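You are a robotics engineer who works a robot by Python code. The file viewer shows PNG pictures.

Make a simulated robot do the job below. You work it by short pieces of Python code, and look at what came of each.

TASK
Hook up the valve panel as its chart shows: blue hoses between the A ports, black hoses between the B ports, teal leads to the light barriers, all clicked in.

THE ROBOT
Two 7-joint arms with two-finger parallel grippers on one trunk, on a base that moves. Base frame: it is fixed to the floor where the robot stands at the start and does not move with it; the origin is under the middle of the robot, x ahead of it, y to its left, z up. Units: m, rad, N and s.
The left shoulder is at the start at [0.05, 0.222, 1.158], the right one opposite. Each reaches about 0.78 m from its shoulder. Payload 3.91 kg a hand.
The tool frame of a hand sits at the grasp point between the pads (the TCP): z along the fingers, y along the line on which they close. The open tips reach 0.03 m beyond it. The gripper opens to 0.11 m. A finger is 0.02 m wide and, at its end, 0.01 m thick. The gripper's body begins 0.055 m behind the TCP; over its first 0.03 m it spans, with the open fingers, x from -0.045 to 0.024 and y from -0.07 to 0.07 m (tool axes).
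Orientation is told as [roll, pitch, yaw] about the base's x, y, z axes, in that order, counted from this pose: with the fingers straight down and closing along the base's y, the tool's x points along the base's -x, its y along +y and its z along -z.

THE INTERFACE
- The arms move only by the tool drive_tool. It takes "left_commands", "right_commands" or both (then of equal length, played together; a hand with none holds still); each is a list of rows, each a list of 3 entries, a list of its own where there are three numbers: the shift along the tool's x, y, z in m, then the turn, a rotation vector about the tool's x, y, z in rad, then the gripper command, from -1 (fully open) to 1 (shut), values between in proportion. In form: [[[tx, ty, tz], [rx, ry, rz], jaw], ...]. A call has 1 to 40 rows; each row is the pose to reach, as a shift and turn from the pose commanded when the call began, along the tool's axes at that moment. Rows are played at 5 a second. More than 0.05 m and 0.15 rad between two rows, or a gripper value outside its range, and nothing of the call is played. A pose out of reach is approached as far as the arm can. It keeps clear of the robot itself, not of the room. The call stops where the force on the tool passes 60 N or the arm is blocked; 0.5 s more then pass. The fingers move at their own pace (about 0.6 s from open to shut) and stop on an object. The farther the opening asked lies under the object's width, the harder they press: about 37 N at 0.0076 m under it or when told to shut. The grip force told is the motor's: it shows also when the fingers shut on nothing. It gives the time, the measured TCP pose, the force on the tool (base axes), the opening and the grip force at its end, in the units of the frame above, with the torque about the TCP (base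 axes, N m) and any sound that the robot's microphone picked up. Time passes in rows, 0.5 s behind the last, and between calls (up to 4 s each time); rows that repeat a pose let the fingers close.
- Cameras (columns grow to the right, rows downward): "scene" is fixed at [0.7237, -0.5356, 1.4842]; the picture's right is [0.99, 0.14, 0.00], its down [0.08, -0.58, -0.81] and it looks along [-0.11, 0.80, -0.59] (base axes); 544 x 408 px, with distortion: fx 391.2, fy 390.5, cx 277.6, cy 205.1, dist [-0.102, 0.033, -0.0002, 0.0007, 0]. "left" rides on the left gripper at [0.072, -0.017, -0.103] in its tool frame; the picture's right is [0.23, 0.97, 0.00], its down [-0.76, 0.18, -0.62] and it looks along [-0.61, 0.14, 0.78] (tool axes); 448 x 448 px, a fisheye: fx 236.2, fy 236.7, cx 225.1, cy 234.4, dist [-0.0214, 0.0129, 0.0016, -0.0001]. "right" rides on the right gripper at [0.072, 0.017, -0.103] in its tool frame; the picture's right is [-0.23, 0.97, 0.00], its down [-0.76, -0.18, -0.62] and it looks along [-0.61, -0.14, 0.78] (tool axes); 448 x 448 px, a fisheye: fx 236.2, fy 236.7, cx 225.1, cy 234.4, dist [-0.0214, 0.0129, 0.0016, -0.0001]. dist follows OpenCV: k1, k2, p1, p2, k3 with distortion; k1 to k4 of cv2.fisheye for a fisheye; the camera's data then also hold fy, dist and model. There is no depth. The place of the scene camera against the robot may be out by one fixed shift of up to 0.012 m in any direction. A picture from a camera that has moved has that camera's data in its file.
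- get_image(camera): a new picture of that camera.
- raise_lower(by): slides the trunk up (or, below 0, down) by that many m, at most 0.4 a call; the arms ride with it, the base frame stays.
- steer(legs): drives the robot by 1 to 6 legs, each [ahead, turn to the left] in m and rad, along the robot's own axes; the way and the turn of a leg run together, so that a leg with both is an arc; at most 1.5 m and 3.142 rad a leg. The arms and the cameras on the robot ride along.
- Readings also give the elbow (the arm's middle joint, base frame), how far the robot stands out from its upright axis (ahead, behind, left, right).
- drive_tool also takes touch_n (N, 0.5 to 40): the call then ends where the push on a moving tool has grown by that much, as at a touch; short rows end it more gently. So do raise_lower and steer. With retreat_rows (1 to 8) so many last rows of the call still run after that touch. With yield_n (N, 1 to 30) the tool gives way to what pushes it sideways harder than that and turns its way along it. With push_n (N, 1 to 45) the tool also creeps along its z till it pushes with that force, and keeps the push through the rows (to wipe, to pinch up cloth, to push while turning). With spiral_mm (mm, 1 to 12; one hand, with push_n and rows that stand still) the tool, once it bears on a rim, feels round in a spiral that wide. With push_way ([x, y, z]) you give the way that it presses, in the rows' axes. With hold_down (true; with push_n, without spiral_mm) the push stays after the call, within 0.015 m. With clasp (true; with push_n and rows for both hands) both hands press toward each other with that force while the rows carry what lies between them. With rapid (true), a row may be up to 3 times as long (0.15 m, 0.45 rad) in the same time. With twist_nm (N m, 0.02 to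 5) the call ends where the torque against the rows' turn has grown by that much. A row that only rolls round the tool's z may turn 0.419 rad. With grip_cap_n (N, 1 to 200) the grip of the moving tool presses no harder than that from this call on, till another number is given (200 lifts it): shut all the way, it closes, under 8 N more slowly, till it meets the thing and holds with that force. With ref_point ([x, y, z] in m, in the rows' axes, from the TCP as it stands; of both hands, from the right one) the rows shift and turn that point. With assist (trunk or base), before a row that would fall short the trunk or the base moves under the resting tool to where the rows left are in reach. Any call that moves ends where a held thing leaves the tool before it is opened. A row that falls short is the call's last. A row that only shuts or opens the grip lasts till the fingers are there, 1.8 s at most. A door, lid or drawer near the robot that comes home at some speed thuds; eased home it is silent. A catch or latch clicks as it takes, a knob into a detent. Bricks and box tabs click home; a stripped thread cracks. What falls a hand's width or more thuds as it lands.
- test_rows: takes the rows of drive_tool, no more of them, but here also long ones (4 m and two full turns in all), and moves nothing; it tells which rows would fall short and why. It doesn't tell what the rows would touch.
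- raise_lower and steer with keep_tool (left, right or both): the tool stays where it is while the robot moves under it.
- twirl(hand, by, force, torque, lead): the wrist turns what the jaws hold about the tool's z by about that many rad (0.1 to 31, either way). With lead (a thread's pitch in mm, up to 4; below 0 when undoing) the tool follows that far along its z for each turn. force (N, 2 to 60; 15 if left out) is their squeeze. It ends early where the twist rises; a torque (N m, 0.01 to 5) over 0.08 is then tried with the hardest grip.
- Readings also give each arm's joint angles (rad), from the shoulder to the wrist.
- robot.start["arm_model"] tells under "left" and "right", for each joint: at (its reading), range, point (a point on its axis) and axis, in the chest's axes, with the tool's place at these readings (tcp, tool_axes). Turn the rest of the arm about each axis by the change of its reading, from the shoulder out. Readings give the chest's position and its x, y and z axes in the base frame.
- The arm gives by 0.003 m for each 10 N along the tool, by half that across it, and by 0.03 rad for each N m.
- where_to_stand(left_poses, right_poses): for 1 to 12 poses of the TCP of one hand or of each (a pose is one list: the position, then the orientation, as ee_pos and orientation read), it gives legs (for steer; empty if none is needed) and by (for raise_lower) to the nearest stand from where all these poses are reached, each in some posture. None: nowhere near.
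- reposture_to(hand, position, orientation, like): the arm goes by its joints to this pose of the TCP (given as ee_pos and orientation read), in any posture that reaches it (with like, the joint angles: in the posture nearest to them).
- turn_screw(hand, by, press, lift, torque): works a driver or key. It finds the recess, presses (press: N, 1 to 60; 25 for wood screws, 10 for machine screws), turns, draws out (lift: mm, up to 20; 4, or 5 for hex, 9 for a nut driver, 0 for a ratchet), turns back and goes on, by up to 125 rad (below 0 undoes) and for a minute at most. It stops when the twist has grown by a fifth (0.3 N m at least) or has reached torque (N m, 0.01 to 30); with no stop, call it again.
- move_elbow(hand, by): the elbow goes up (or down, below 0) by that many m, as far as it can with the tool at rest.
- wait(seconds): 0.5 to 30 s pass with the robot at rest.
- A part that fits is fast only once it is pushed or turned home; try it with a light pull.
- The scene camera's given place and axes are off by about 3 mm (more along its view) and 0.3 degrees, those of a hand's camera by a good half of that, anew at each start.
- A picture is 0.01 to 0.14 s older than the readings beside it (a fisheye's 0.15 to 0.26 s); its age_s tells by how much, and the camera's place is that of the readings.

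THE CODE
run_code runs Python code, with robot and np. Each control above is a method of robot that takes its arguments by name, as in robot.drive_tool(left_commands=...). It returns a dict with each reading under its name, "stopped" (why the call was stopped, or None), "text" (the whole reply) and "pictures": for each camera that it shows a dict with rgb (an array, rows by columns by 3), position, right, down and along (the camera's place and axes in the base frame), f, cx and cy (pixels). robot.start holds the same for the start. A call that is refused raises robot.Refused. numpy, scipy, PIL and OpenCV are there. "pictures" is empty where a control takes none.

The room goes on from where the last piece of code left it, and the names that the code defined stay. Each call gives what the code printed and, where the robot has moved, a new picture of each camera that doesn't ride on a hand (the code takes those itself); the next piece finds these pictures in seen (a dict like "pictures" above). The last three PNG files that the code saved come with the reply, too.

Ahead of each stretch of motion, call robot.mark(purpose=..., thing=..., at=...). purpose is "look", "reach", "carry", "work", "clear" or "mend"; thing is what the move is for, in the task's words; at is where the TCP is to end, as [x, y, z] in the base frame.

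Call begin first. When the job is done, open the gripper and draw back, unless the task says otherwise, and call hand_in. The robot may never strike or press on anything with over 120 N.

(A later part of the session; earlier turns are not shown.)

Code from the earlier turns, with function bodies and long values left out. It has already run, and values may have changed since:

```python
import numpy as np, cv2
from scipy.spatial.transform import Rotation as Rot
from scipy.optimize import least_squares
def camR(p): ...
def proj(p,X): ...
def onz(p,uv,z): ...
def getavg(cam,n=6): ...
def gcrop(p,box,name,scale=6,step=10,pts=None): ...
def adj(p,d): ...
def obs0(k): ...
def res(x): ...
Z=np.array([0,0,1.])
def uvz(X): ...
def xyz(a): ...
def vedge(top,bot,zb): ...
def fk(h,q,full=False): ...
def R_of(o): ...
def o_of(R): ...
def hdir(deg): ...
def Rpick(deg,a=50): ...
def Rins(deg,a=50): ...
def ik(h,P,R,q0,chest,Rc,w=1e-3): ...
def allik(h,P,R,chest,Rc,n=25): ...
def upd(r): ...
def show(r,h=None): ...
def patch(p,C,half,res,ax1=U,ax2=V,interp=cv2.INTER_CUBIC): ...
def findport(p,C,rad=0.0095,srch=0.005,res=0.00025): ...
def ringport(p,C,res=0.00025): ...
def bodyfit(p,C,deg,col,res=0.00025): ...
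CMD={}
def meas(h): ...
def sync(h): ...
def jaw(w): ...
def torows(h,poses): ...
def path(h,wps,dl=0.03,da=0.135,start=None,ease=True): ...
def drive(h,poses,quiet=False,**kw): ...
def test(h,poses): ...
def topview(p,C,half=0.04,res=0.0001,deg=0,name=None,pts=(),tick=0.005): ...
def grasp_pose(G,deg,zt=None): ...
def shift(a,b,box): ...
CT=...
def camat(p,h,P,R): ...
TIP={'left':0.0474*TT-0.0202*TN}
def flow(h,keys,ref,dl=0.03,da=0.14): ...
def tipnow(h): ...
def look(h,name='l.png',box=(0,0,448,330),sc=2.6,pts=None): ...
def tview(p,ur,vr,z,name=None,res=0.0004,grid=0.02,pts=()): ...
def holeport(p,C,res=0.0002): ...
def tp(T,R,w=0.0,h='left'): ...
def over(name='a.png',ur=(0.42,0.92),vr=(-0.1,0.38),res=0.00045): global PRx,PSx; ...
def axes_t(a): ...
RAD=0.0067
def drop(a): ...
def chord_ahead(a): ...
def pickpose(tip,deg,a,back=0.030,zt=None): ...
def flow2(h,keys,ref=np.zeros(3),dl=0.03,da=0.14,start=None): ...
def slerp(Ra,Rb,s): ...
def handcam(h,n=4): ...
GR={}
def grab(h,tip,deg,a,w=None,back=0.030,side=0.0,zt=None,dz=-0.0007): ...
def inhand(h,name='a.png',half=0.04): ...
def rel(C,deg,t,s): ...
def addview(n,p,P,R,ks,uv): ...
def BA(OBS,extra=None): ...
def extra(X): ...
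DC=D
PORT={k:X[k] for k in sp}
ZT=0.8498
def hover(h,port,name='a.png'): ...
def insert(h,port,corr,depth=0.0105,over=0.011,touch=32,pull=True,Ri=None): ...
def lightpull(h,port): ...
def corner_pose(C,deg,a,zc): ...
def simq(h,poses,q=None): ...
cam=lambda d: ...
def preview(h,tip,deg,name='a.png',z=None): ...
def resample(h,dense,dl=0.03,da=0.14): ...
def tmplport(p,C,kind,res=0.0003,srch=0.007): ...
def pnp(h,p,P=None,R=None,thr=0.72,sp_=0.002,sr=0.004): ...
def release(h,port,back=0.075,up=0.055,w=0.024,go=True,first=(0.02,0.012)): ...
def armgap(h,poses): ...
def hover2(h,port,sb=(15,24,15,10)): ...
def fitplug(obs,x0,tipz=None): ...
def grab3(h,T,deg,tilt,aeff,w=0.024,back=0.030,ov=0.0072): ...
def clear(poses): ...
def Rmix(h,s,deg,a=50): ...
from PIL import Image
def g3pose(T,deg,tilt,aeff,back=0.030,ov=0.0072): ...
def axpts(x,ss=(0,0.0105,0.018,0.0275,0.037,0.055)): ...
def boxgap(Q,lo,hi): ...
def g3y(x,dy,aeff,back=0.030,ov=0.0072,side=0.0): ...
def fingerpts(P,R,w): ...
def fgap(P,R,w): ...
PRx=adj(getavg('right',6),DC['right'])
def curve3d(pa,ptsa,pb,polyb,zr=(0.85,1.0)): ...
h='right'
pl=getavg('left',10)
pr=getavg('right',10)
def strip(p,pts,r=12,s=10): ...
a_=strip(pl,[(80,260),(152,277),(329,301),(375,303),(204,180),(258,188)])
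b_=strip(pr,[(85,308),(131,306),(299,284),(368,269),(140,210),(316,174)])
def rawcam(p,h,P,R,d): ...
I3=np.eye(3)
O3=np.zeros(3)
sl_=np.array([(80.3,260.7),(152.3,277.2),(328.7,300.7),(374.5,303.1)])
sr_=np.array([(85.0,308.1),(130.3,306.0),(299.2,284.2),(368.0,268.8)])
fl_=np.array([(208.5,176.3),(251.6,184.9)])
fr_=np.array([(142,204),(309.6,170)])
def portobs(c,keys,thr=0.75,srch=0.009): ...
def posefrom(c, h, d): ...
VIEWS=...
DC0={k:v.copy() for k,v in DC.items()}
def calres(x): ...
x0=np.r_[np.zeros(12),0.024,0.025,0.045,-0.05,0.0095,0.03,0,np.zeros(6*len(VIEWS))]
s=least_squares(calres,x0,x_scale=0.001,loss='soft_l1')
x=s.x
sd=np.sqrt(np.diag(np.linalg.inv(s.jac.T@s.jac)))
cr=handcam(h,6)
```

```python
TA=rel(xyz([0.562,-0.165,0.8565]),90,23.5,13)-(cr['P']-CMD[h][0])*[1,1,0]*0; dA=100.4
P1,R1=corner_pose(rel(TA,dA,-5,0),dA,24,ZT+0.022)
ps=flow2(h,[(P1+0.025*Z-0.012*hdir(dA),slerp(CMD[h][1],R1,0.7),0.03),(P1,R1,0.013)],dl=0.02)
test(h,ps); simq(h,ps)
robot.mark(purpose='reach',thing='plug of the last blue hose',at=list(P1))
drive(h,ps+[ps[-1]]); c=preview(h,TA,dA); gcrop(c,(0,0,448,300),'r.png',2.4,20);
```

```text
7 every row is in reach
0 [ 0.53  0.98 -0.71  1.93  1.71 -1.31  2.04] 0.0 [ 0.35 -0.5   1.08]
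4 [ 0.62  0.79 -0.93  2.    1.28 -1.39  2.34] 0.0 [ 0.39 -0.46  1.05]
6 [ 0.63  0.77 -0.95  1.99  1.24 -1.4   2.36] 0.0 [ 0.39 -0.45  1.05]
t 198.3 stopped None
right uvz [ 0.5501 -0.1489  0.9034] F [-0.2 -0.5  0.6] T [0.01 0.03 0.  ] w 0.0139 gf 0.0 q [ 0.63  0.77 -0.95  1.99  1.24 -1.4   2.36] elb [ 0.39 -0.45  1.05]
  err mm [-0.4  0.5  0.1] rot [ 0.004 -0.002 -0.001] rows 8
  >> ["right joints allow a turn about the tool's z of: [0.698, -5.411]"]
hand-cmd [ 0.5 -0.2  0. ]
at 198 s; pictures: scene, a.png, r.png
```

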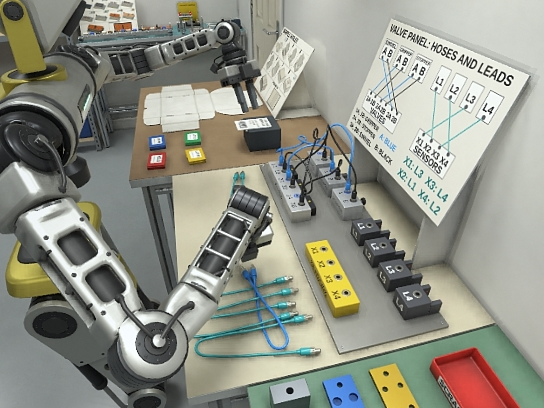

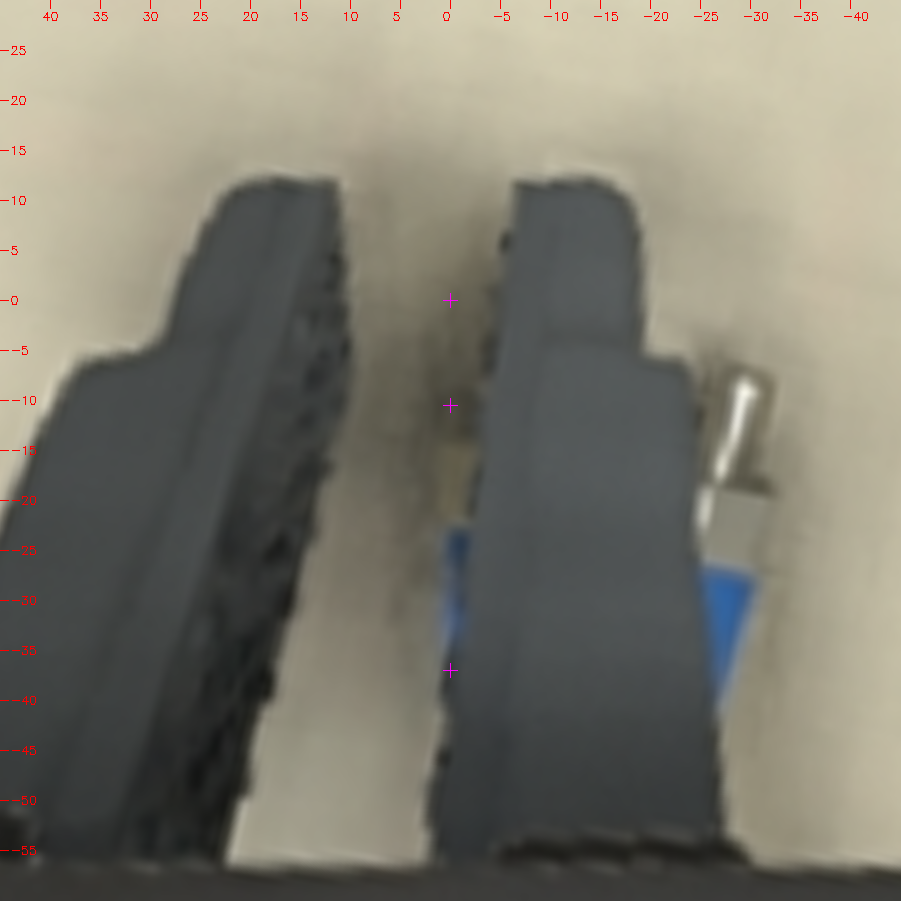

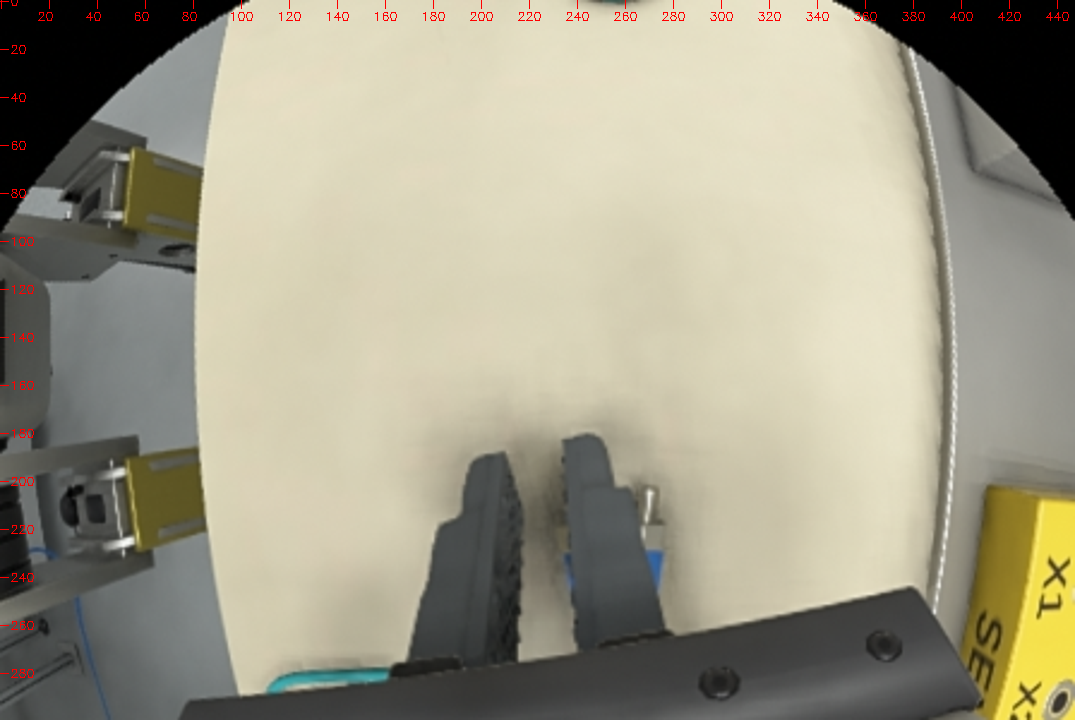

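```python
SIG=[(0.006,0.02),(0.0012,0.004)]
def calres(x):
    dr=x[:6]; dl=DC0['left']+x[6:12]; sx,y1,y2,sz=x[12:16]; fx,fz,fy=x[16:19]
    S=np.array([[sx,y,sz] for y in(-y2,-y1,y1,y2)]); cl_=rawcam(pl,'left',O3,I3,dl); cr_=rawcam(pr,'right',O3,I3,dr)
    r=list(((proj(cl_,S)-sl_)/0.3).ravel())+list(((proj(cr_,S)-sr_)/0.3).ravel())
    for c,w,f in ((cl_,0.0251,fl_),(cr_,0.11,fr_)):
        r+=list(((proj(c,np.array([[fx,s*(w/2+fy),fz] for s in(-1,1)]))-f)/0.6).ravel())
    r+=list(dr[:3]/0.002)+list(dr[3:]/0.004)+list(x[6:9]/0.0005)+list(x[9:12]/0.0015)+[(fx-0.0095)/0.001,(fz-0.03)/0.001,fy/0.001]
    for i,(c,P,R,ob) in enumerate(VIEWS):
        e=x[19+6*i:25+6*i]; q=rawcam(c,'right',P+e[:3],Rot.from_rotvec(e[3:]).as_matrix()@R,dr)
        for k,uv,s in ob: r+=list((proj(q,PORT[k])[0]-uv)/0.3)
        r+=list(e[:3]/SIG[i][0])+list(e[3:]/SIG[i][1])
    return np.array(r)
s=least_squares(calres,x0,x_scale=0.001,loss='soft_l1'); x=s.x
print('right',(x[:6]*1000).round(1))
for i in range(len(VIEWS)): print('view',(uvz(x[19+6*i:22+6*i])*1000).round(1),(uvz(x[22+6*i:25+6*i])*1000).round(1))
DC['right']=x[:6].copy()
TA2=rel(TA,dA,-3.5,-6); c=preview(h,TA2,dA)
print(tmplport(c,PORT['X1'],'X')[1],uvz(tmplport(c,PORT['X1'],'X')[0]-PORT['X1'])*1000, uvz(onz(c,(396.5,160),0.8558)),uvz(onz(c,(388,240),0.8558)))
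```

```text
right [-1.  -1.9 -0.9  0.   0.8  0.4]
view [2.8 0.9 1.1] [-3.3 -5.1 -2.4]
view [-0.4  0.5 -0.2] [1.3 0.4 1.6]
hand-cmd [ 0.5 -0.2  0. ]
0.3119252324104309 [-0.5441 -1.9721  0.    ] [ 0.6883 -0.1052  0.8558] [ 0.6852 -0.173   0.8558]
at 198 s; pictures: a.png
```

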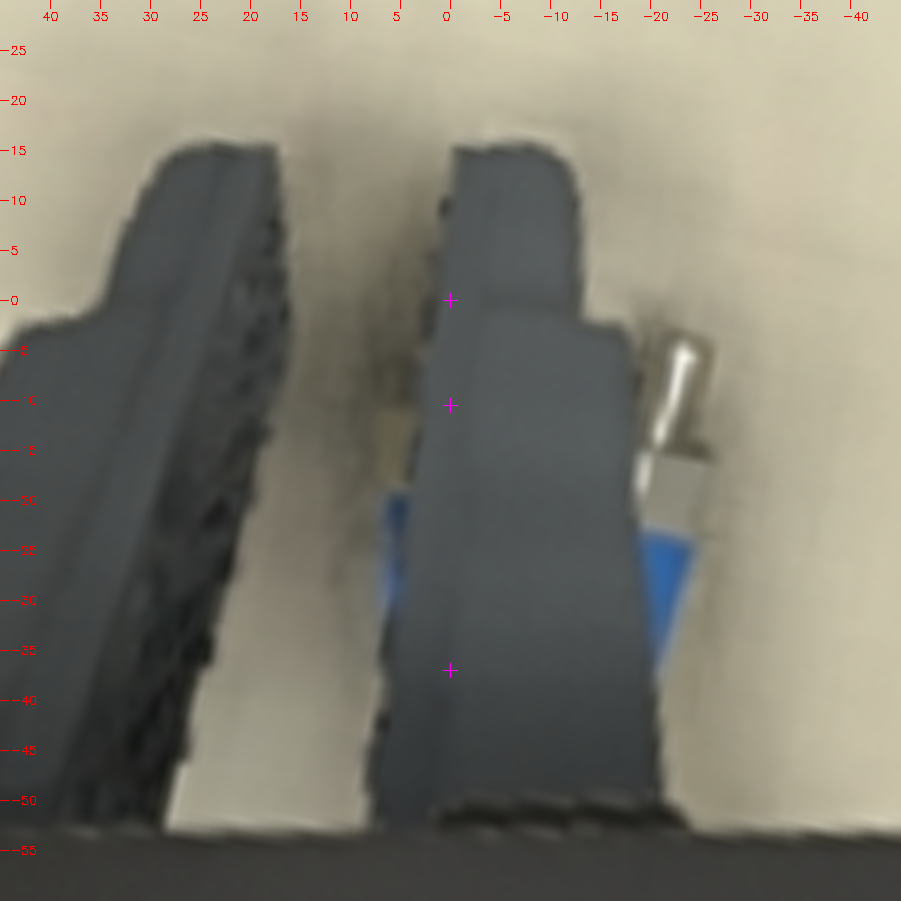

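```python
TA=TA2
Pg,Rg=pickpose(TA,dA,45,0.030)
robot.mark(purpose='reach',thing='plug of the last blue hose',at=list(Pg))
cp=lambda t,s,a,z,w:(*corner_pose(rel(TA,dA,t,s),dA,a,ZT+z),w)
r=drive(h,[cp(-4.5,0,24,0.014,0.013),cp(-4.5,0,24,0.007,0.013),cp(-4.5,0,24,0.0018,0.013)],touch_n=5)
if not r['stopped']:
    r=drive(h,[cp(-4.5,0,24,0.0018,0.022),cp(-5,0,24,0.0018,0.032),cp(-6,0,24,0.0018,0.036),cp(-12,0,29,0.0018,0.038),cp(-19,0,35,0.0018,0.038),cp(-26,0,41,0.0018,0.034),cp(-29.5,0,44.6,0.0018,0.028),cp(-30,0,45,0.0018,0.026)])
c=preview(h,TA,dA)
```

```text
t 199.6 stopped None
right uvz [ 0.5577 -0.1518  0.8823] F [-0.3 -0.3  0. ] T [ 0.    0.01 -0.02] w 0.0139 gf 0.0 q [ 0.61  0.76 -0.97  1.93  1.22 -1.36  2.31] elb [ 0.38 -0.45  1.05]
  err mm [ 0.8 -0.5 -0.8] rot [ 0.003 -0.    -0.   ] rows 3
  >> ["right joints allow a turn about the tool's z of: [0.698, -5.411]"]
t 202.1 stopped None
right uvz [ 0.564  -0.187   0.8807] F [-0.4  0.9  3.3] T [ 0.06 -0.02  0.01] w 0.0254 gf 0.2 q [ 0.44  0.87 -0.78  1.75  1.67 -1.2   1.85] elb [ 0.35 -0.48  1.05]
  err mm [0.5 0.3 0.8] rot [ 0.001 -0.001  0.002] rows 8
  >> ["right joints allow a turn about the tool's z of: [1.047, -4.712]"]
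hand-cmd [0.7 0.3 0.7]
at 202 s; pictures: scene, a.png
```

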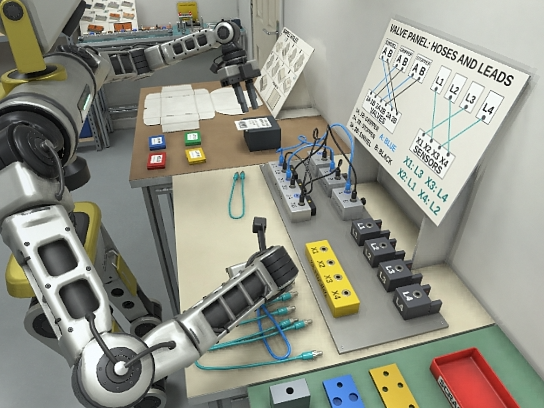

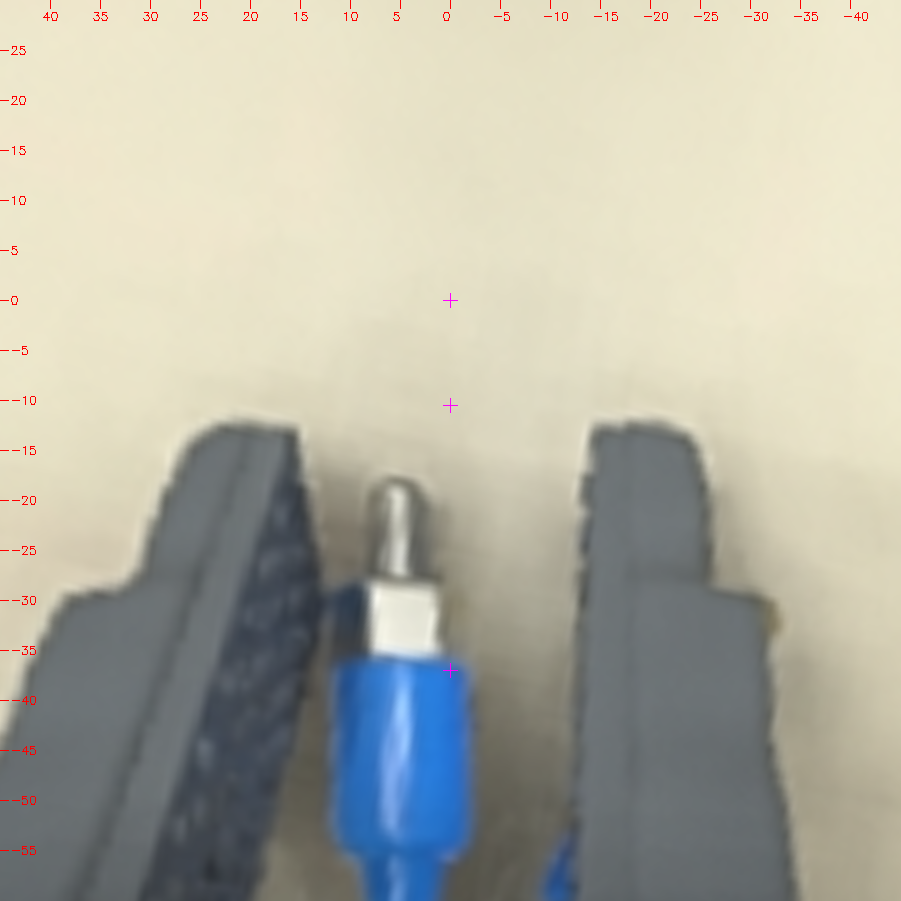

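```python
gcrop(c,(100,120,380,300),'r.png',4,20)
PSx=adj(getavg('scene',4),DC['scene']); tview(PSx,(0.39,0.72),(-0.47,-0.12),0.855,'a.png',res=0.00035)
cl=handcam('left',4); gcrop(cl,(20,150,140,260),'l.png',8,10);
```

```text
at 202 s; pictures: r.png, a.png, l.png
```

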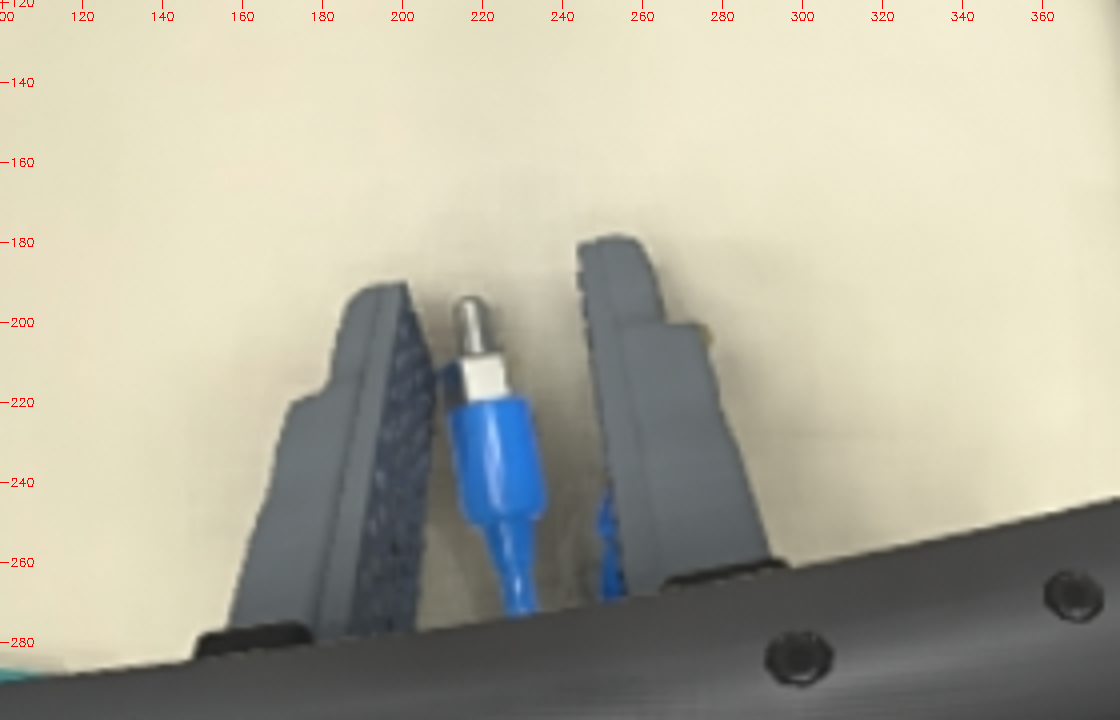

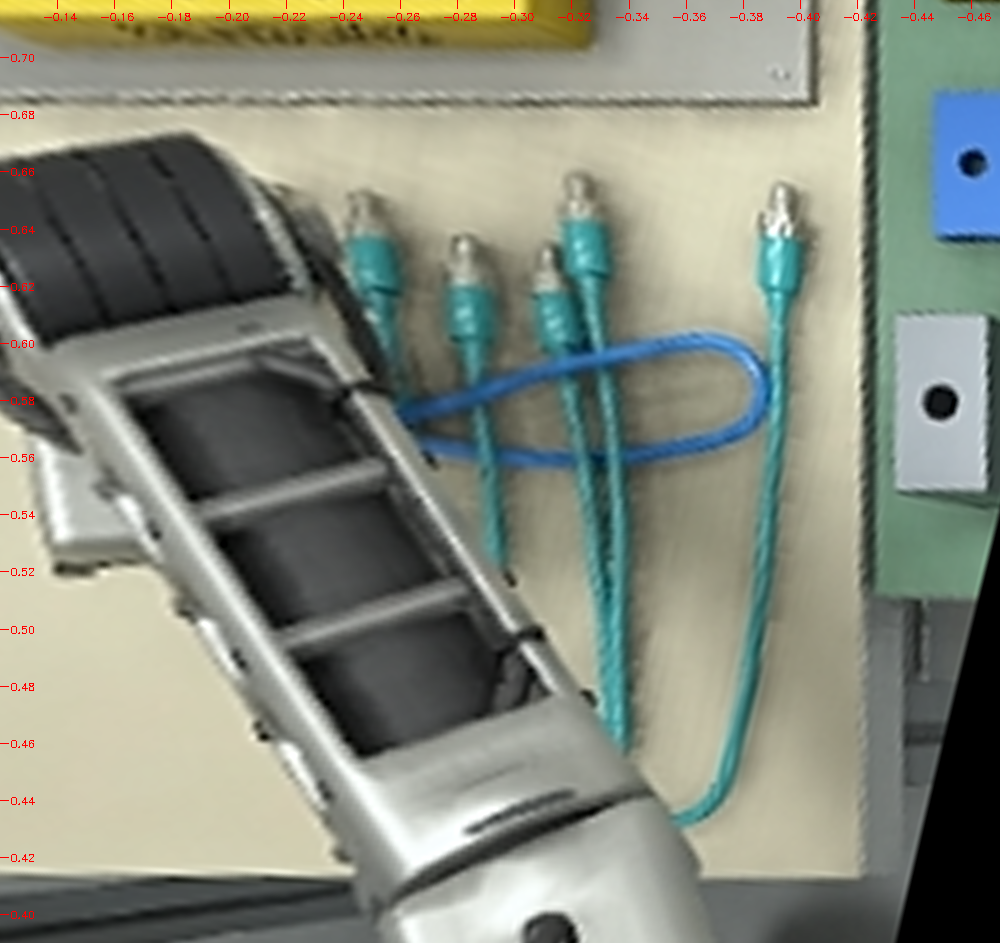

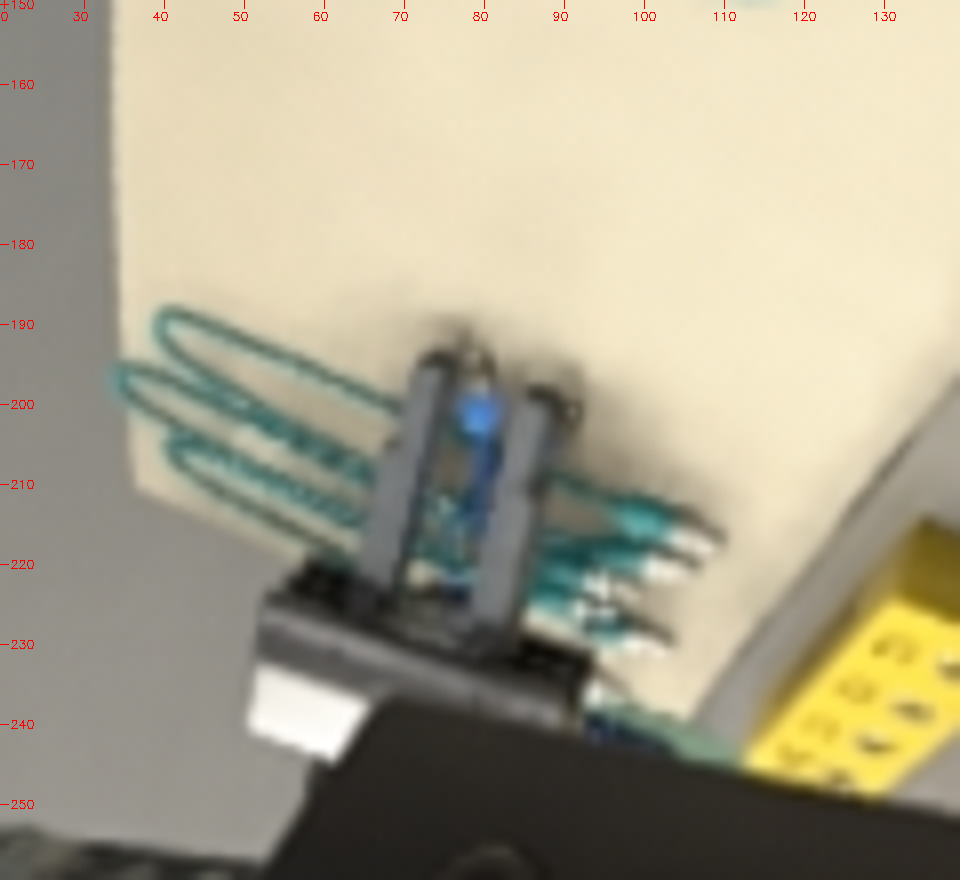

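```python
TB=rel(TA,dA,-18,5)   # where the plug's tip is now
TA=rel(TA,dA,-8,30); dA2=104
Pg,Rg=pickpose(TA,dA2,45,0.030)
robot.mark(purpose='mend',thing='plug of the last blue hose',at=list(Pg))
cpp=lambda T,dg,t,z,w:(*corner_pose(rel(T,dg,t,0),dg,45,ZT+z),w)
r=drive(h,[cpp(TB,dA,-12.5,0.0028,0.02),cpp(TB,dA,-12.5,0.0028,0.0)])
if 0.009<r[h+'_width']<0.016:
    Tm=0.5*(TA+TB)
    drive(h,[cpp(0.8*TB+0.2*TA,dA,-12.5,0.009,0),cpp(Tm,102,-12.5,0.012,0),cpp(0.1*TB+0.9*TA,dA2,-12.5,0.008,0),cpp(TA,dA2,-12.5,0.0032,0),cpp(TA,dA2,-12.5,0.003,0)])
    c=preview(h,TA,dA2); gcrop(c,(100,120,380,300),'r.png',4,20)
```

```text
t 202.8 stopped None
right uvz [ 0.5585 -0.1887  0.8807] F [0.1 0.4 0.2] T [-0.04  0.04  0.01] w 0.0124 gf 36.7 q [ 0.43  0.88 -0.78  1.77  1.67 -1.19  1.85] elb [ 0.35 -0.48  1.05]
  err mm [-0.2  0.  -0.2] rot [ 0.001 -0.001  0.002] rows 2
  >> ["right joints allow a turn about the tool's z of: [1.047, -4.712]"]
t 204.1 stopped None
right uvz [ 0.5337 -0.1836  0.8811] F [0.4 0.3 0.5] T [-0.02 -0.   -0.01] w 0.0124 gf 37.1 q [ 0.4   0.91 -0.79  1.84  1.66 -1.19  1.84] elb [ 0.34 -0.48  1.05]
  err mm [-0.2 -0.6  0. ] rot [-0.    -0.004 -0.003] rows 5
  >> ["right joints allow a turn about the tool's z of: [1.047, -4.712]"]
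hand-cmd [0.3 0.1 0.3]
at 204 s; pictures: scene, a.png, r.png
```

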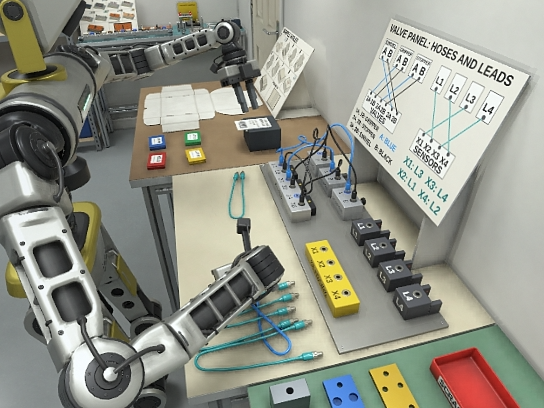

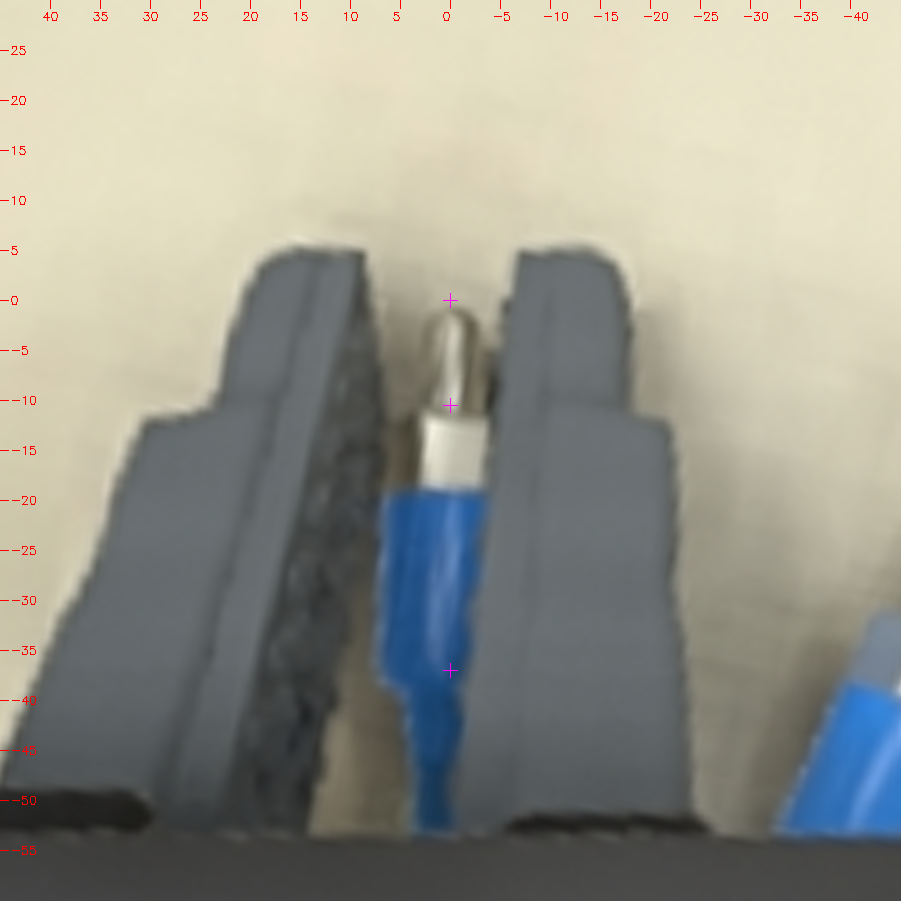

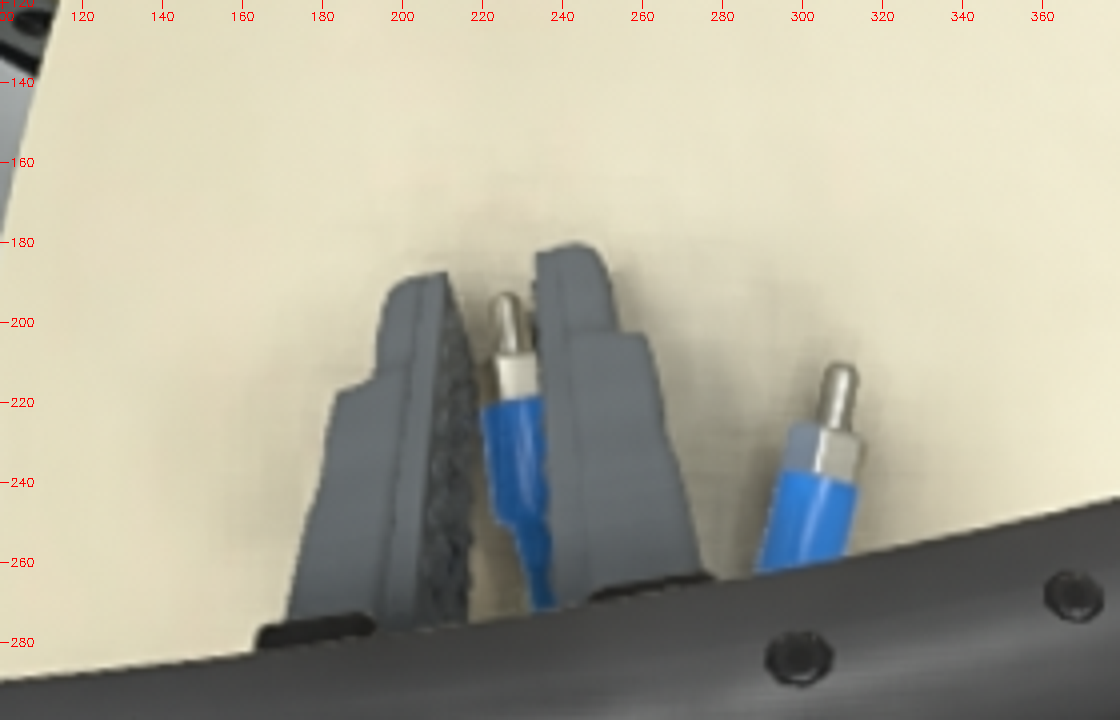

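```python
TA=rel(TA,dA2,-0.8,0)
drive(h,[cpp(TA,dA2,-11.7,0.003,0.022),cpp(TA,dA2,-12,0.003,0.022),cpp(TA,dA2,-22,0.002,0.022),cpp(TA,dA2,-29.5,0.0008,0.022),cpp(TA,dA2,-30,0.0005,0.022)])
c=preview(h,TA,dA2)
```

```text
t 205.8 stopped None
right uvz [ 0.5387 -0.2006  0.8796] F [ 0.3  0.1 -0.7] T [-0.02 -0.    0.  ] w 0.0225 gf 0.0 q [ 0.39  0.93 -0.77  1.81  1.7  -1.21  1.78] elb [ 0.33 -0.49  1.06]
  err mm [0.3 0.2 1. ] rot [-0.    -0.004 -0.003] rows 5
  >> ["right joints allow a turn about the tool's z of: [1.222, -4.712]"]
hand-cmd [0.3 0.2 1.2]
at 206 s; pictures: scene, a.png
```

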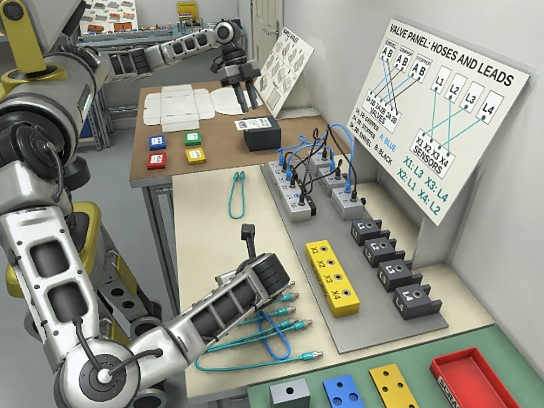

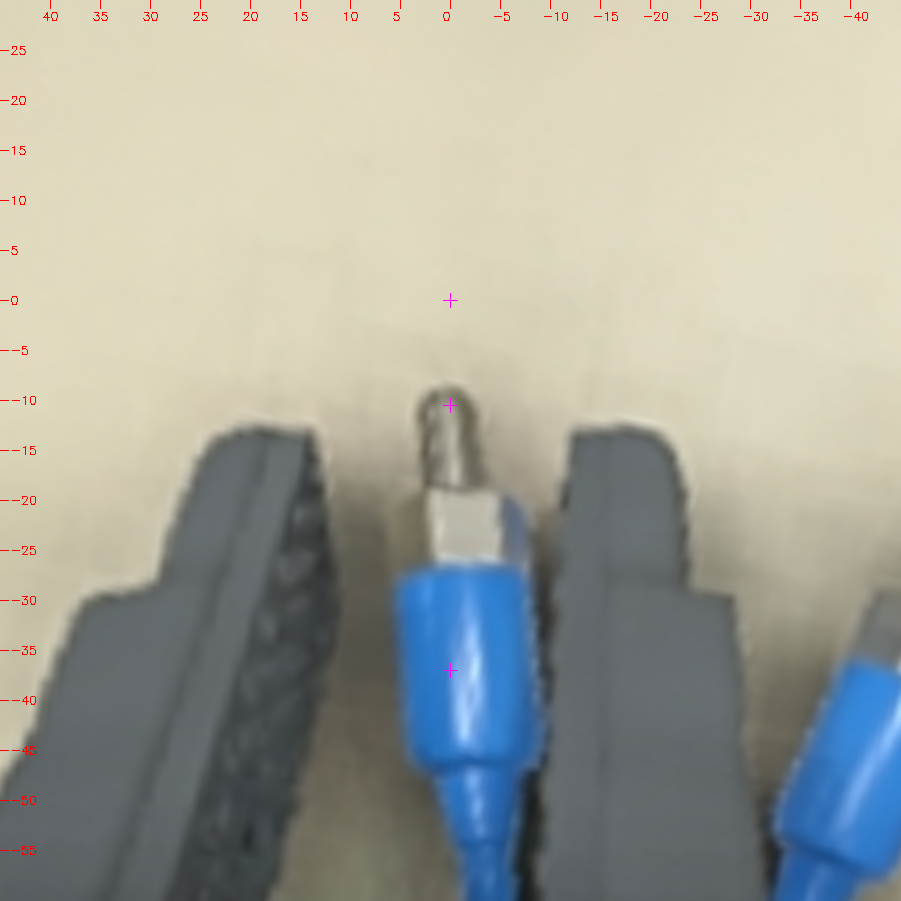

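```python
TA=rel(TA,dA2,-8.6,0.2); dA2=107.5
r=drive(h,[cpp(TA,dA2,-26,0.0002,0.0215),cpp(TA,dA2,-30,-0.0005,0.0215),cpp(TA,dA2,-30.3,-0.0005,0.0215)])
if np.linalg.norm(r[h+'_contact_force'])<6:
    r=drive(h,[cpp(TA,dA2,-30.3,-0.0005,0.0)])
    tt,tn=axes_t(45); TIP[h]=(0.030+chord_ahead(45))*tt-(drop(45)-RAD)*tn; GR[h]=dict(a=45,deg=dA2,tt=tt,tn=tn)
    inhand(h,'a.png')
```

```text
t 206.4 stopped None
right uvz [ 0.5422 -0.2092  0.8787] F [-0.6  0.7  0.2] T [0.01 0.02 0.01] w 0.0225 gf 0.0 q [ 0.42  0.92 -0.78  1.76  1.72 -1.27  1.71] elb [ 0.34 -0.49  1.06]
  err mm [-0.7 -0.5  1.1] rot [-0.    -0.003 -0.003] rows 3
  >> ["right joints allow a turn about the tool's z of: [1.222, -4.712]"]
t 207.0 stopped None
right uvz [ 0.5422 -0.2092  0.8787] F [-0.6  0.7 -0.7] T [0.   0.01 0.  ] w 0.0125 gf 37.4 q [ 0.42  0.92 -0.78  1.76  1.72 -1.27  1.71] elb [ 0.34 -0.49  1.06]
  err mm [-0.7 -0.5  1.1] rot [-0.    -0.003 -0.003] rows 1
  >> ["right joints allow a turn about the tool's z of: [1.222, -4.712]"]
at 207 s; pictures: scene, a.png
```

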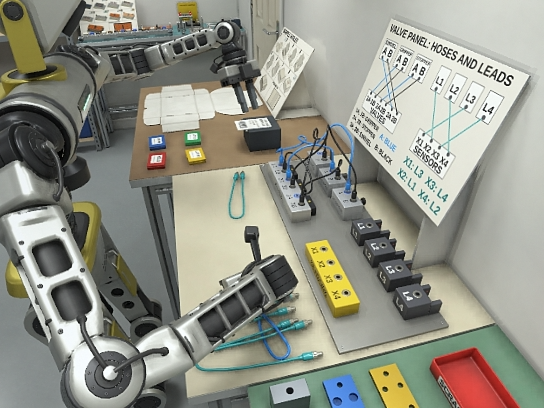

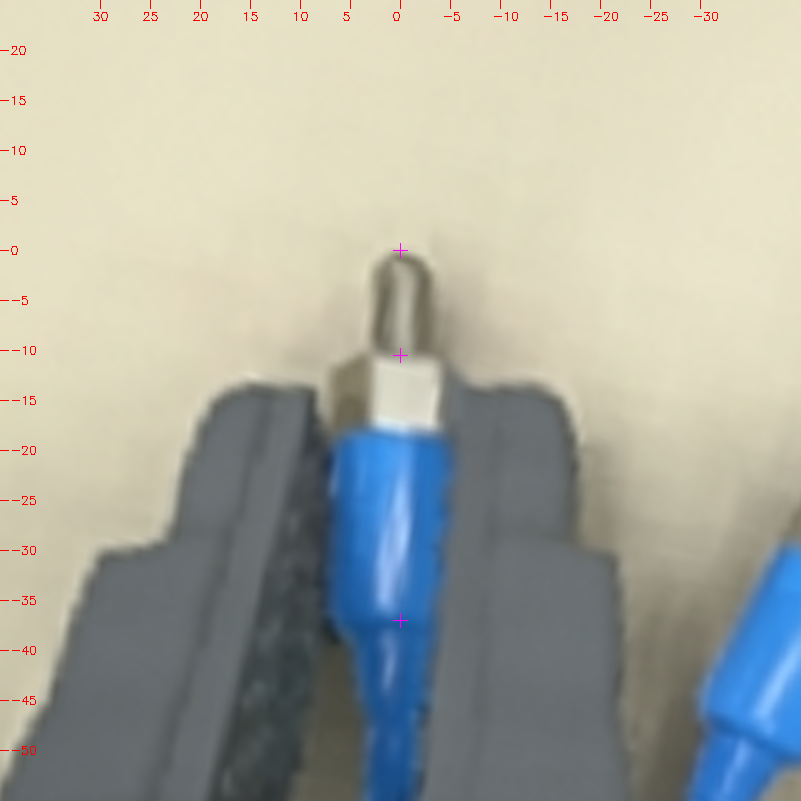

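```python
TIP[h]=TIP[h]-0.0004*GR[h]['tn']-0.0003*GR[h]['tt']
keys=[(xyz([0.54,-0.178,0.90]),Rpick(104,48),0),(xyz([0.565,-0.205,0.97]),Rpick(97,53),0),(xyz([0.575,-0.225,1.04]),Rpick(90,58),0)]
ps=flow2(h,keys,ref=TIP[h],dl=0.016)
test(h,ps); simq(h,ps)
robot.mark(purpose='carry',thing='last blue hose, out of the teal leads',at=list(ps[-1][0]))
drive(h,ps)
def looks():
    global PSx,cl,cr
    PSx=adj(getavg('scene',3),DC['scene']); gcrop(PSx,(170,200,370,390),'a.png',5,20)
    cl=handcam('left',3); gcrop(cl,(10,140,170,270),'l.png',6,10)
    cr=handcam('right',3); gcrop(cr,(0,0,448,330),'r.png',2.2,20)
looks()
```

```text
14 every row is in reach
0 [ 0.42  0.94 -0.75  1.77  1.76 -1.28  1.72] 0.0 [ 0.34 -0.49  1.06]
4 [ 0.43  1.03 -0.65  1.81  1.91 -1.29  1.78] 0.0 [ 0.33 -0.51  1.09]
8 [ 0.43  1.13 -0.54  1.83  2.07 -1.29  1.83] 0.0 [ 0.32 -0.52  1.11]
12 [ 0.4   1.24 -0.44  1.87  2.22 -1.25  1.88] 0.0 [ 0.31 -0.54  1.14]
13 [ 0.4   1.24 -0.44  1.88  2.22 -1.25  1.88] 0.0 [ 0.31 -0.54  1.14]
t 210.0 stopped None
right uvz [ 0.5742 -0.2732  1.0522] F [-0.7 -0.3 -0.4] T [-0.   -0.03 -0.01] w 0.0125 gf 37.0 q [ 0.4   1.24 -0.45  1.87  2.23 -1.25  1.86] elb [ 0.3  -0.54  1.14]
  err mm [-0.8 -0.5  0.6] rot [ 0.003 -0.001  0.   ] rows 14
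  >> ["right joints allow a turn about the tool's z of: [1.222, -5.061]"]
at 210 s; pictures: scene, a.png, l.png, r.png
```

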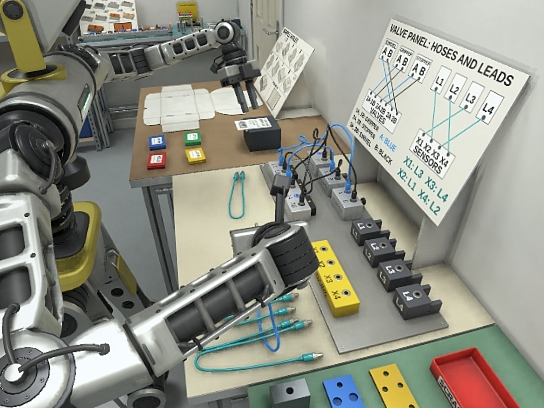

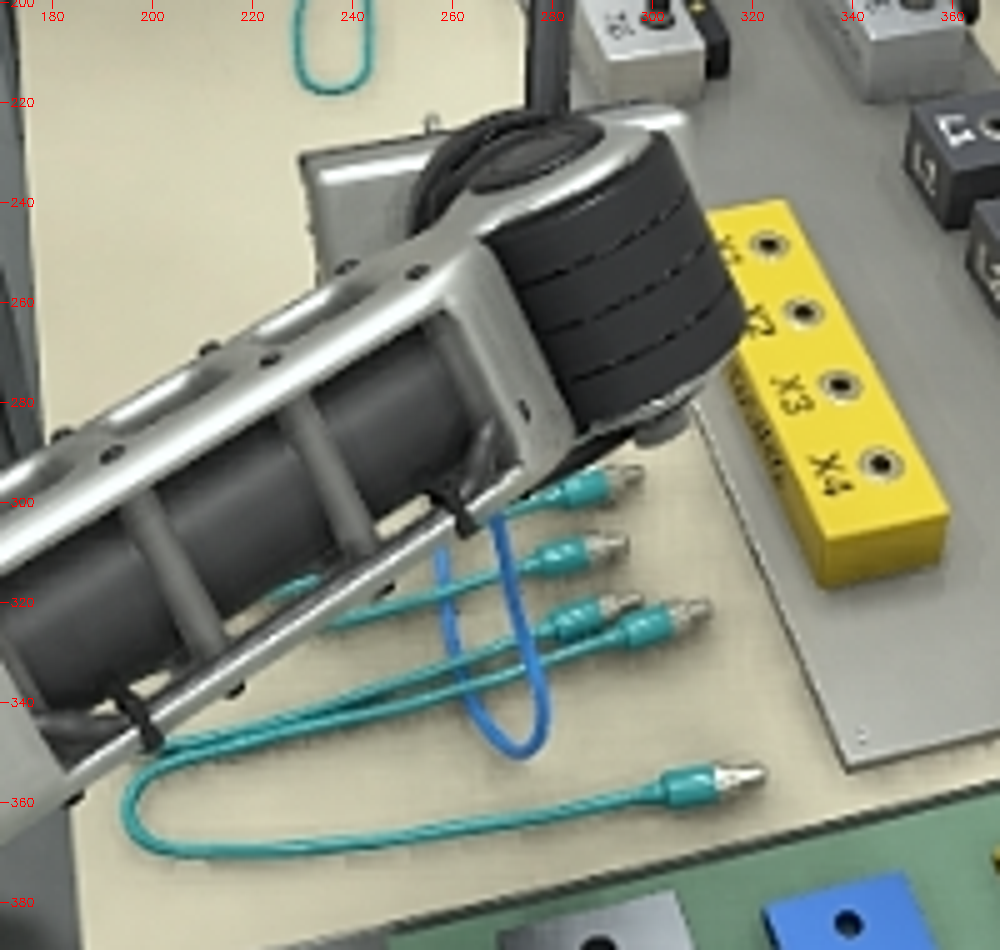

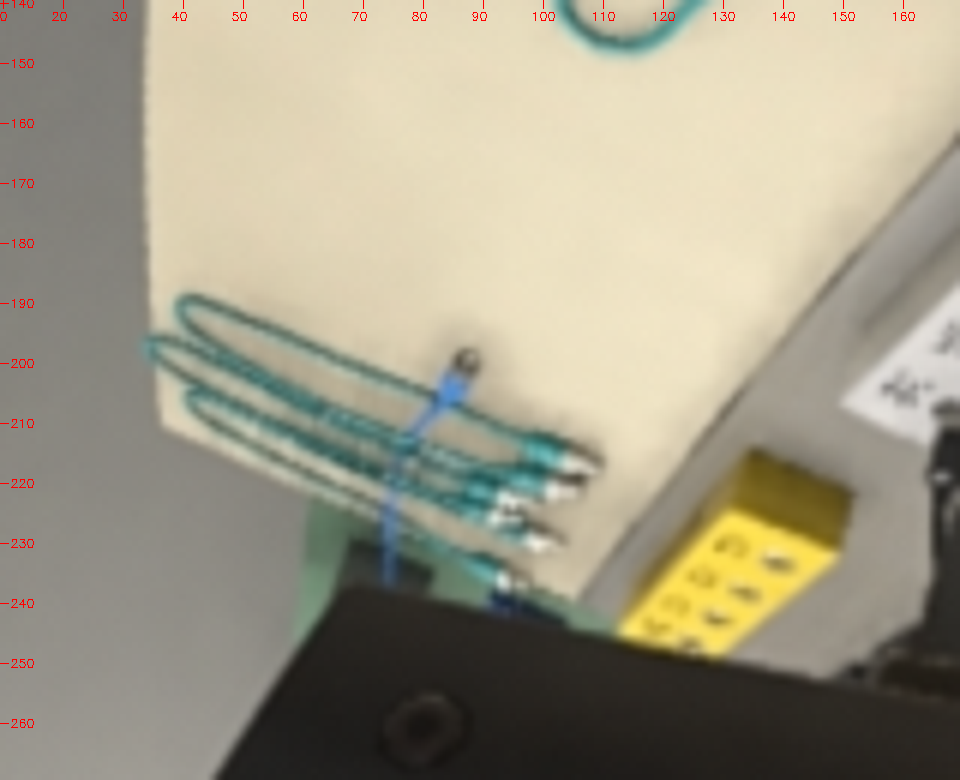

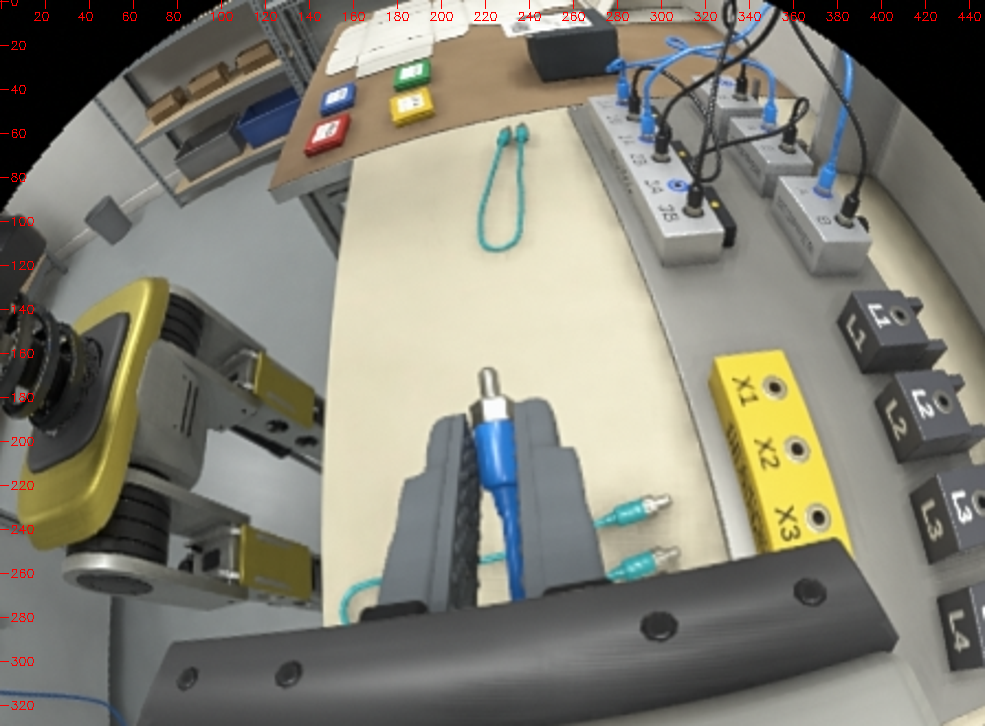

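```python
keys=[(xyz([0.572,-0.236,1.09]),Rpick(88,60),0),(xyz([0.572,-0.245,1.15]),Rpick(85,62),0)]
ps=flow2(h,keys,ref=TIP[h],dl=0.013)
test(h,ps)
robot.mark(purpose='carry',thing='last blue hose, out of the teal leads',at=list(ps[-1][0]))
drive(h,ps); looks()
```

```text
10 every row is in reach
t 212.4 stopped None
right uvz [ 0.568  -0.2928  1.1582] F [ 0.3  0.1 -0.9] T [ 0.03 -0.01 -0.02] w 0.0125 gf 37.1 q [ 0.44  1.43 -0.28  1.93  2.47 -1.25  2.  ] elb [ 0.29 -0.55  1.19]
  err mm [ 0.2  0.4 -0. ] rot [-0.002 -0.001  0.   ] rows 10
  >> ["right joints allow a turn about the tool's z of: [1.047, -5.411]"]
at 213 s; pictures: scene, a.png, l.png, r.png
```

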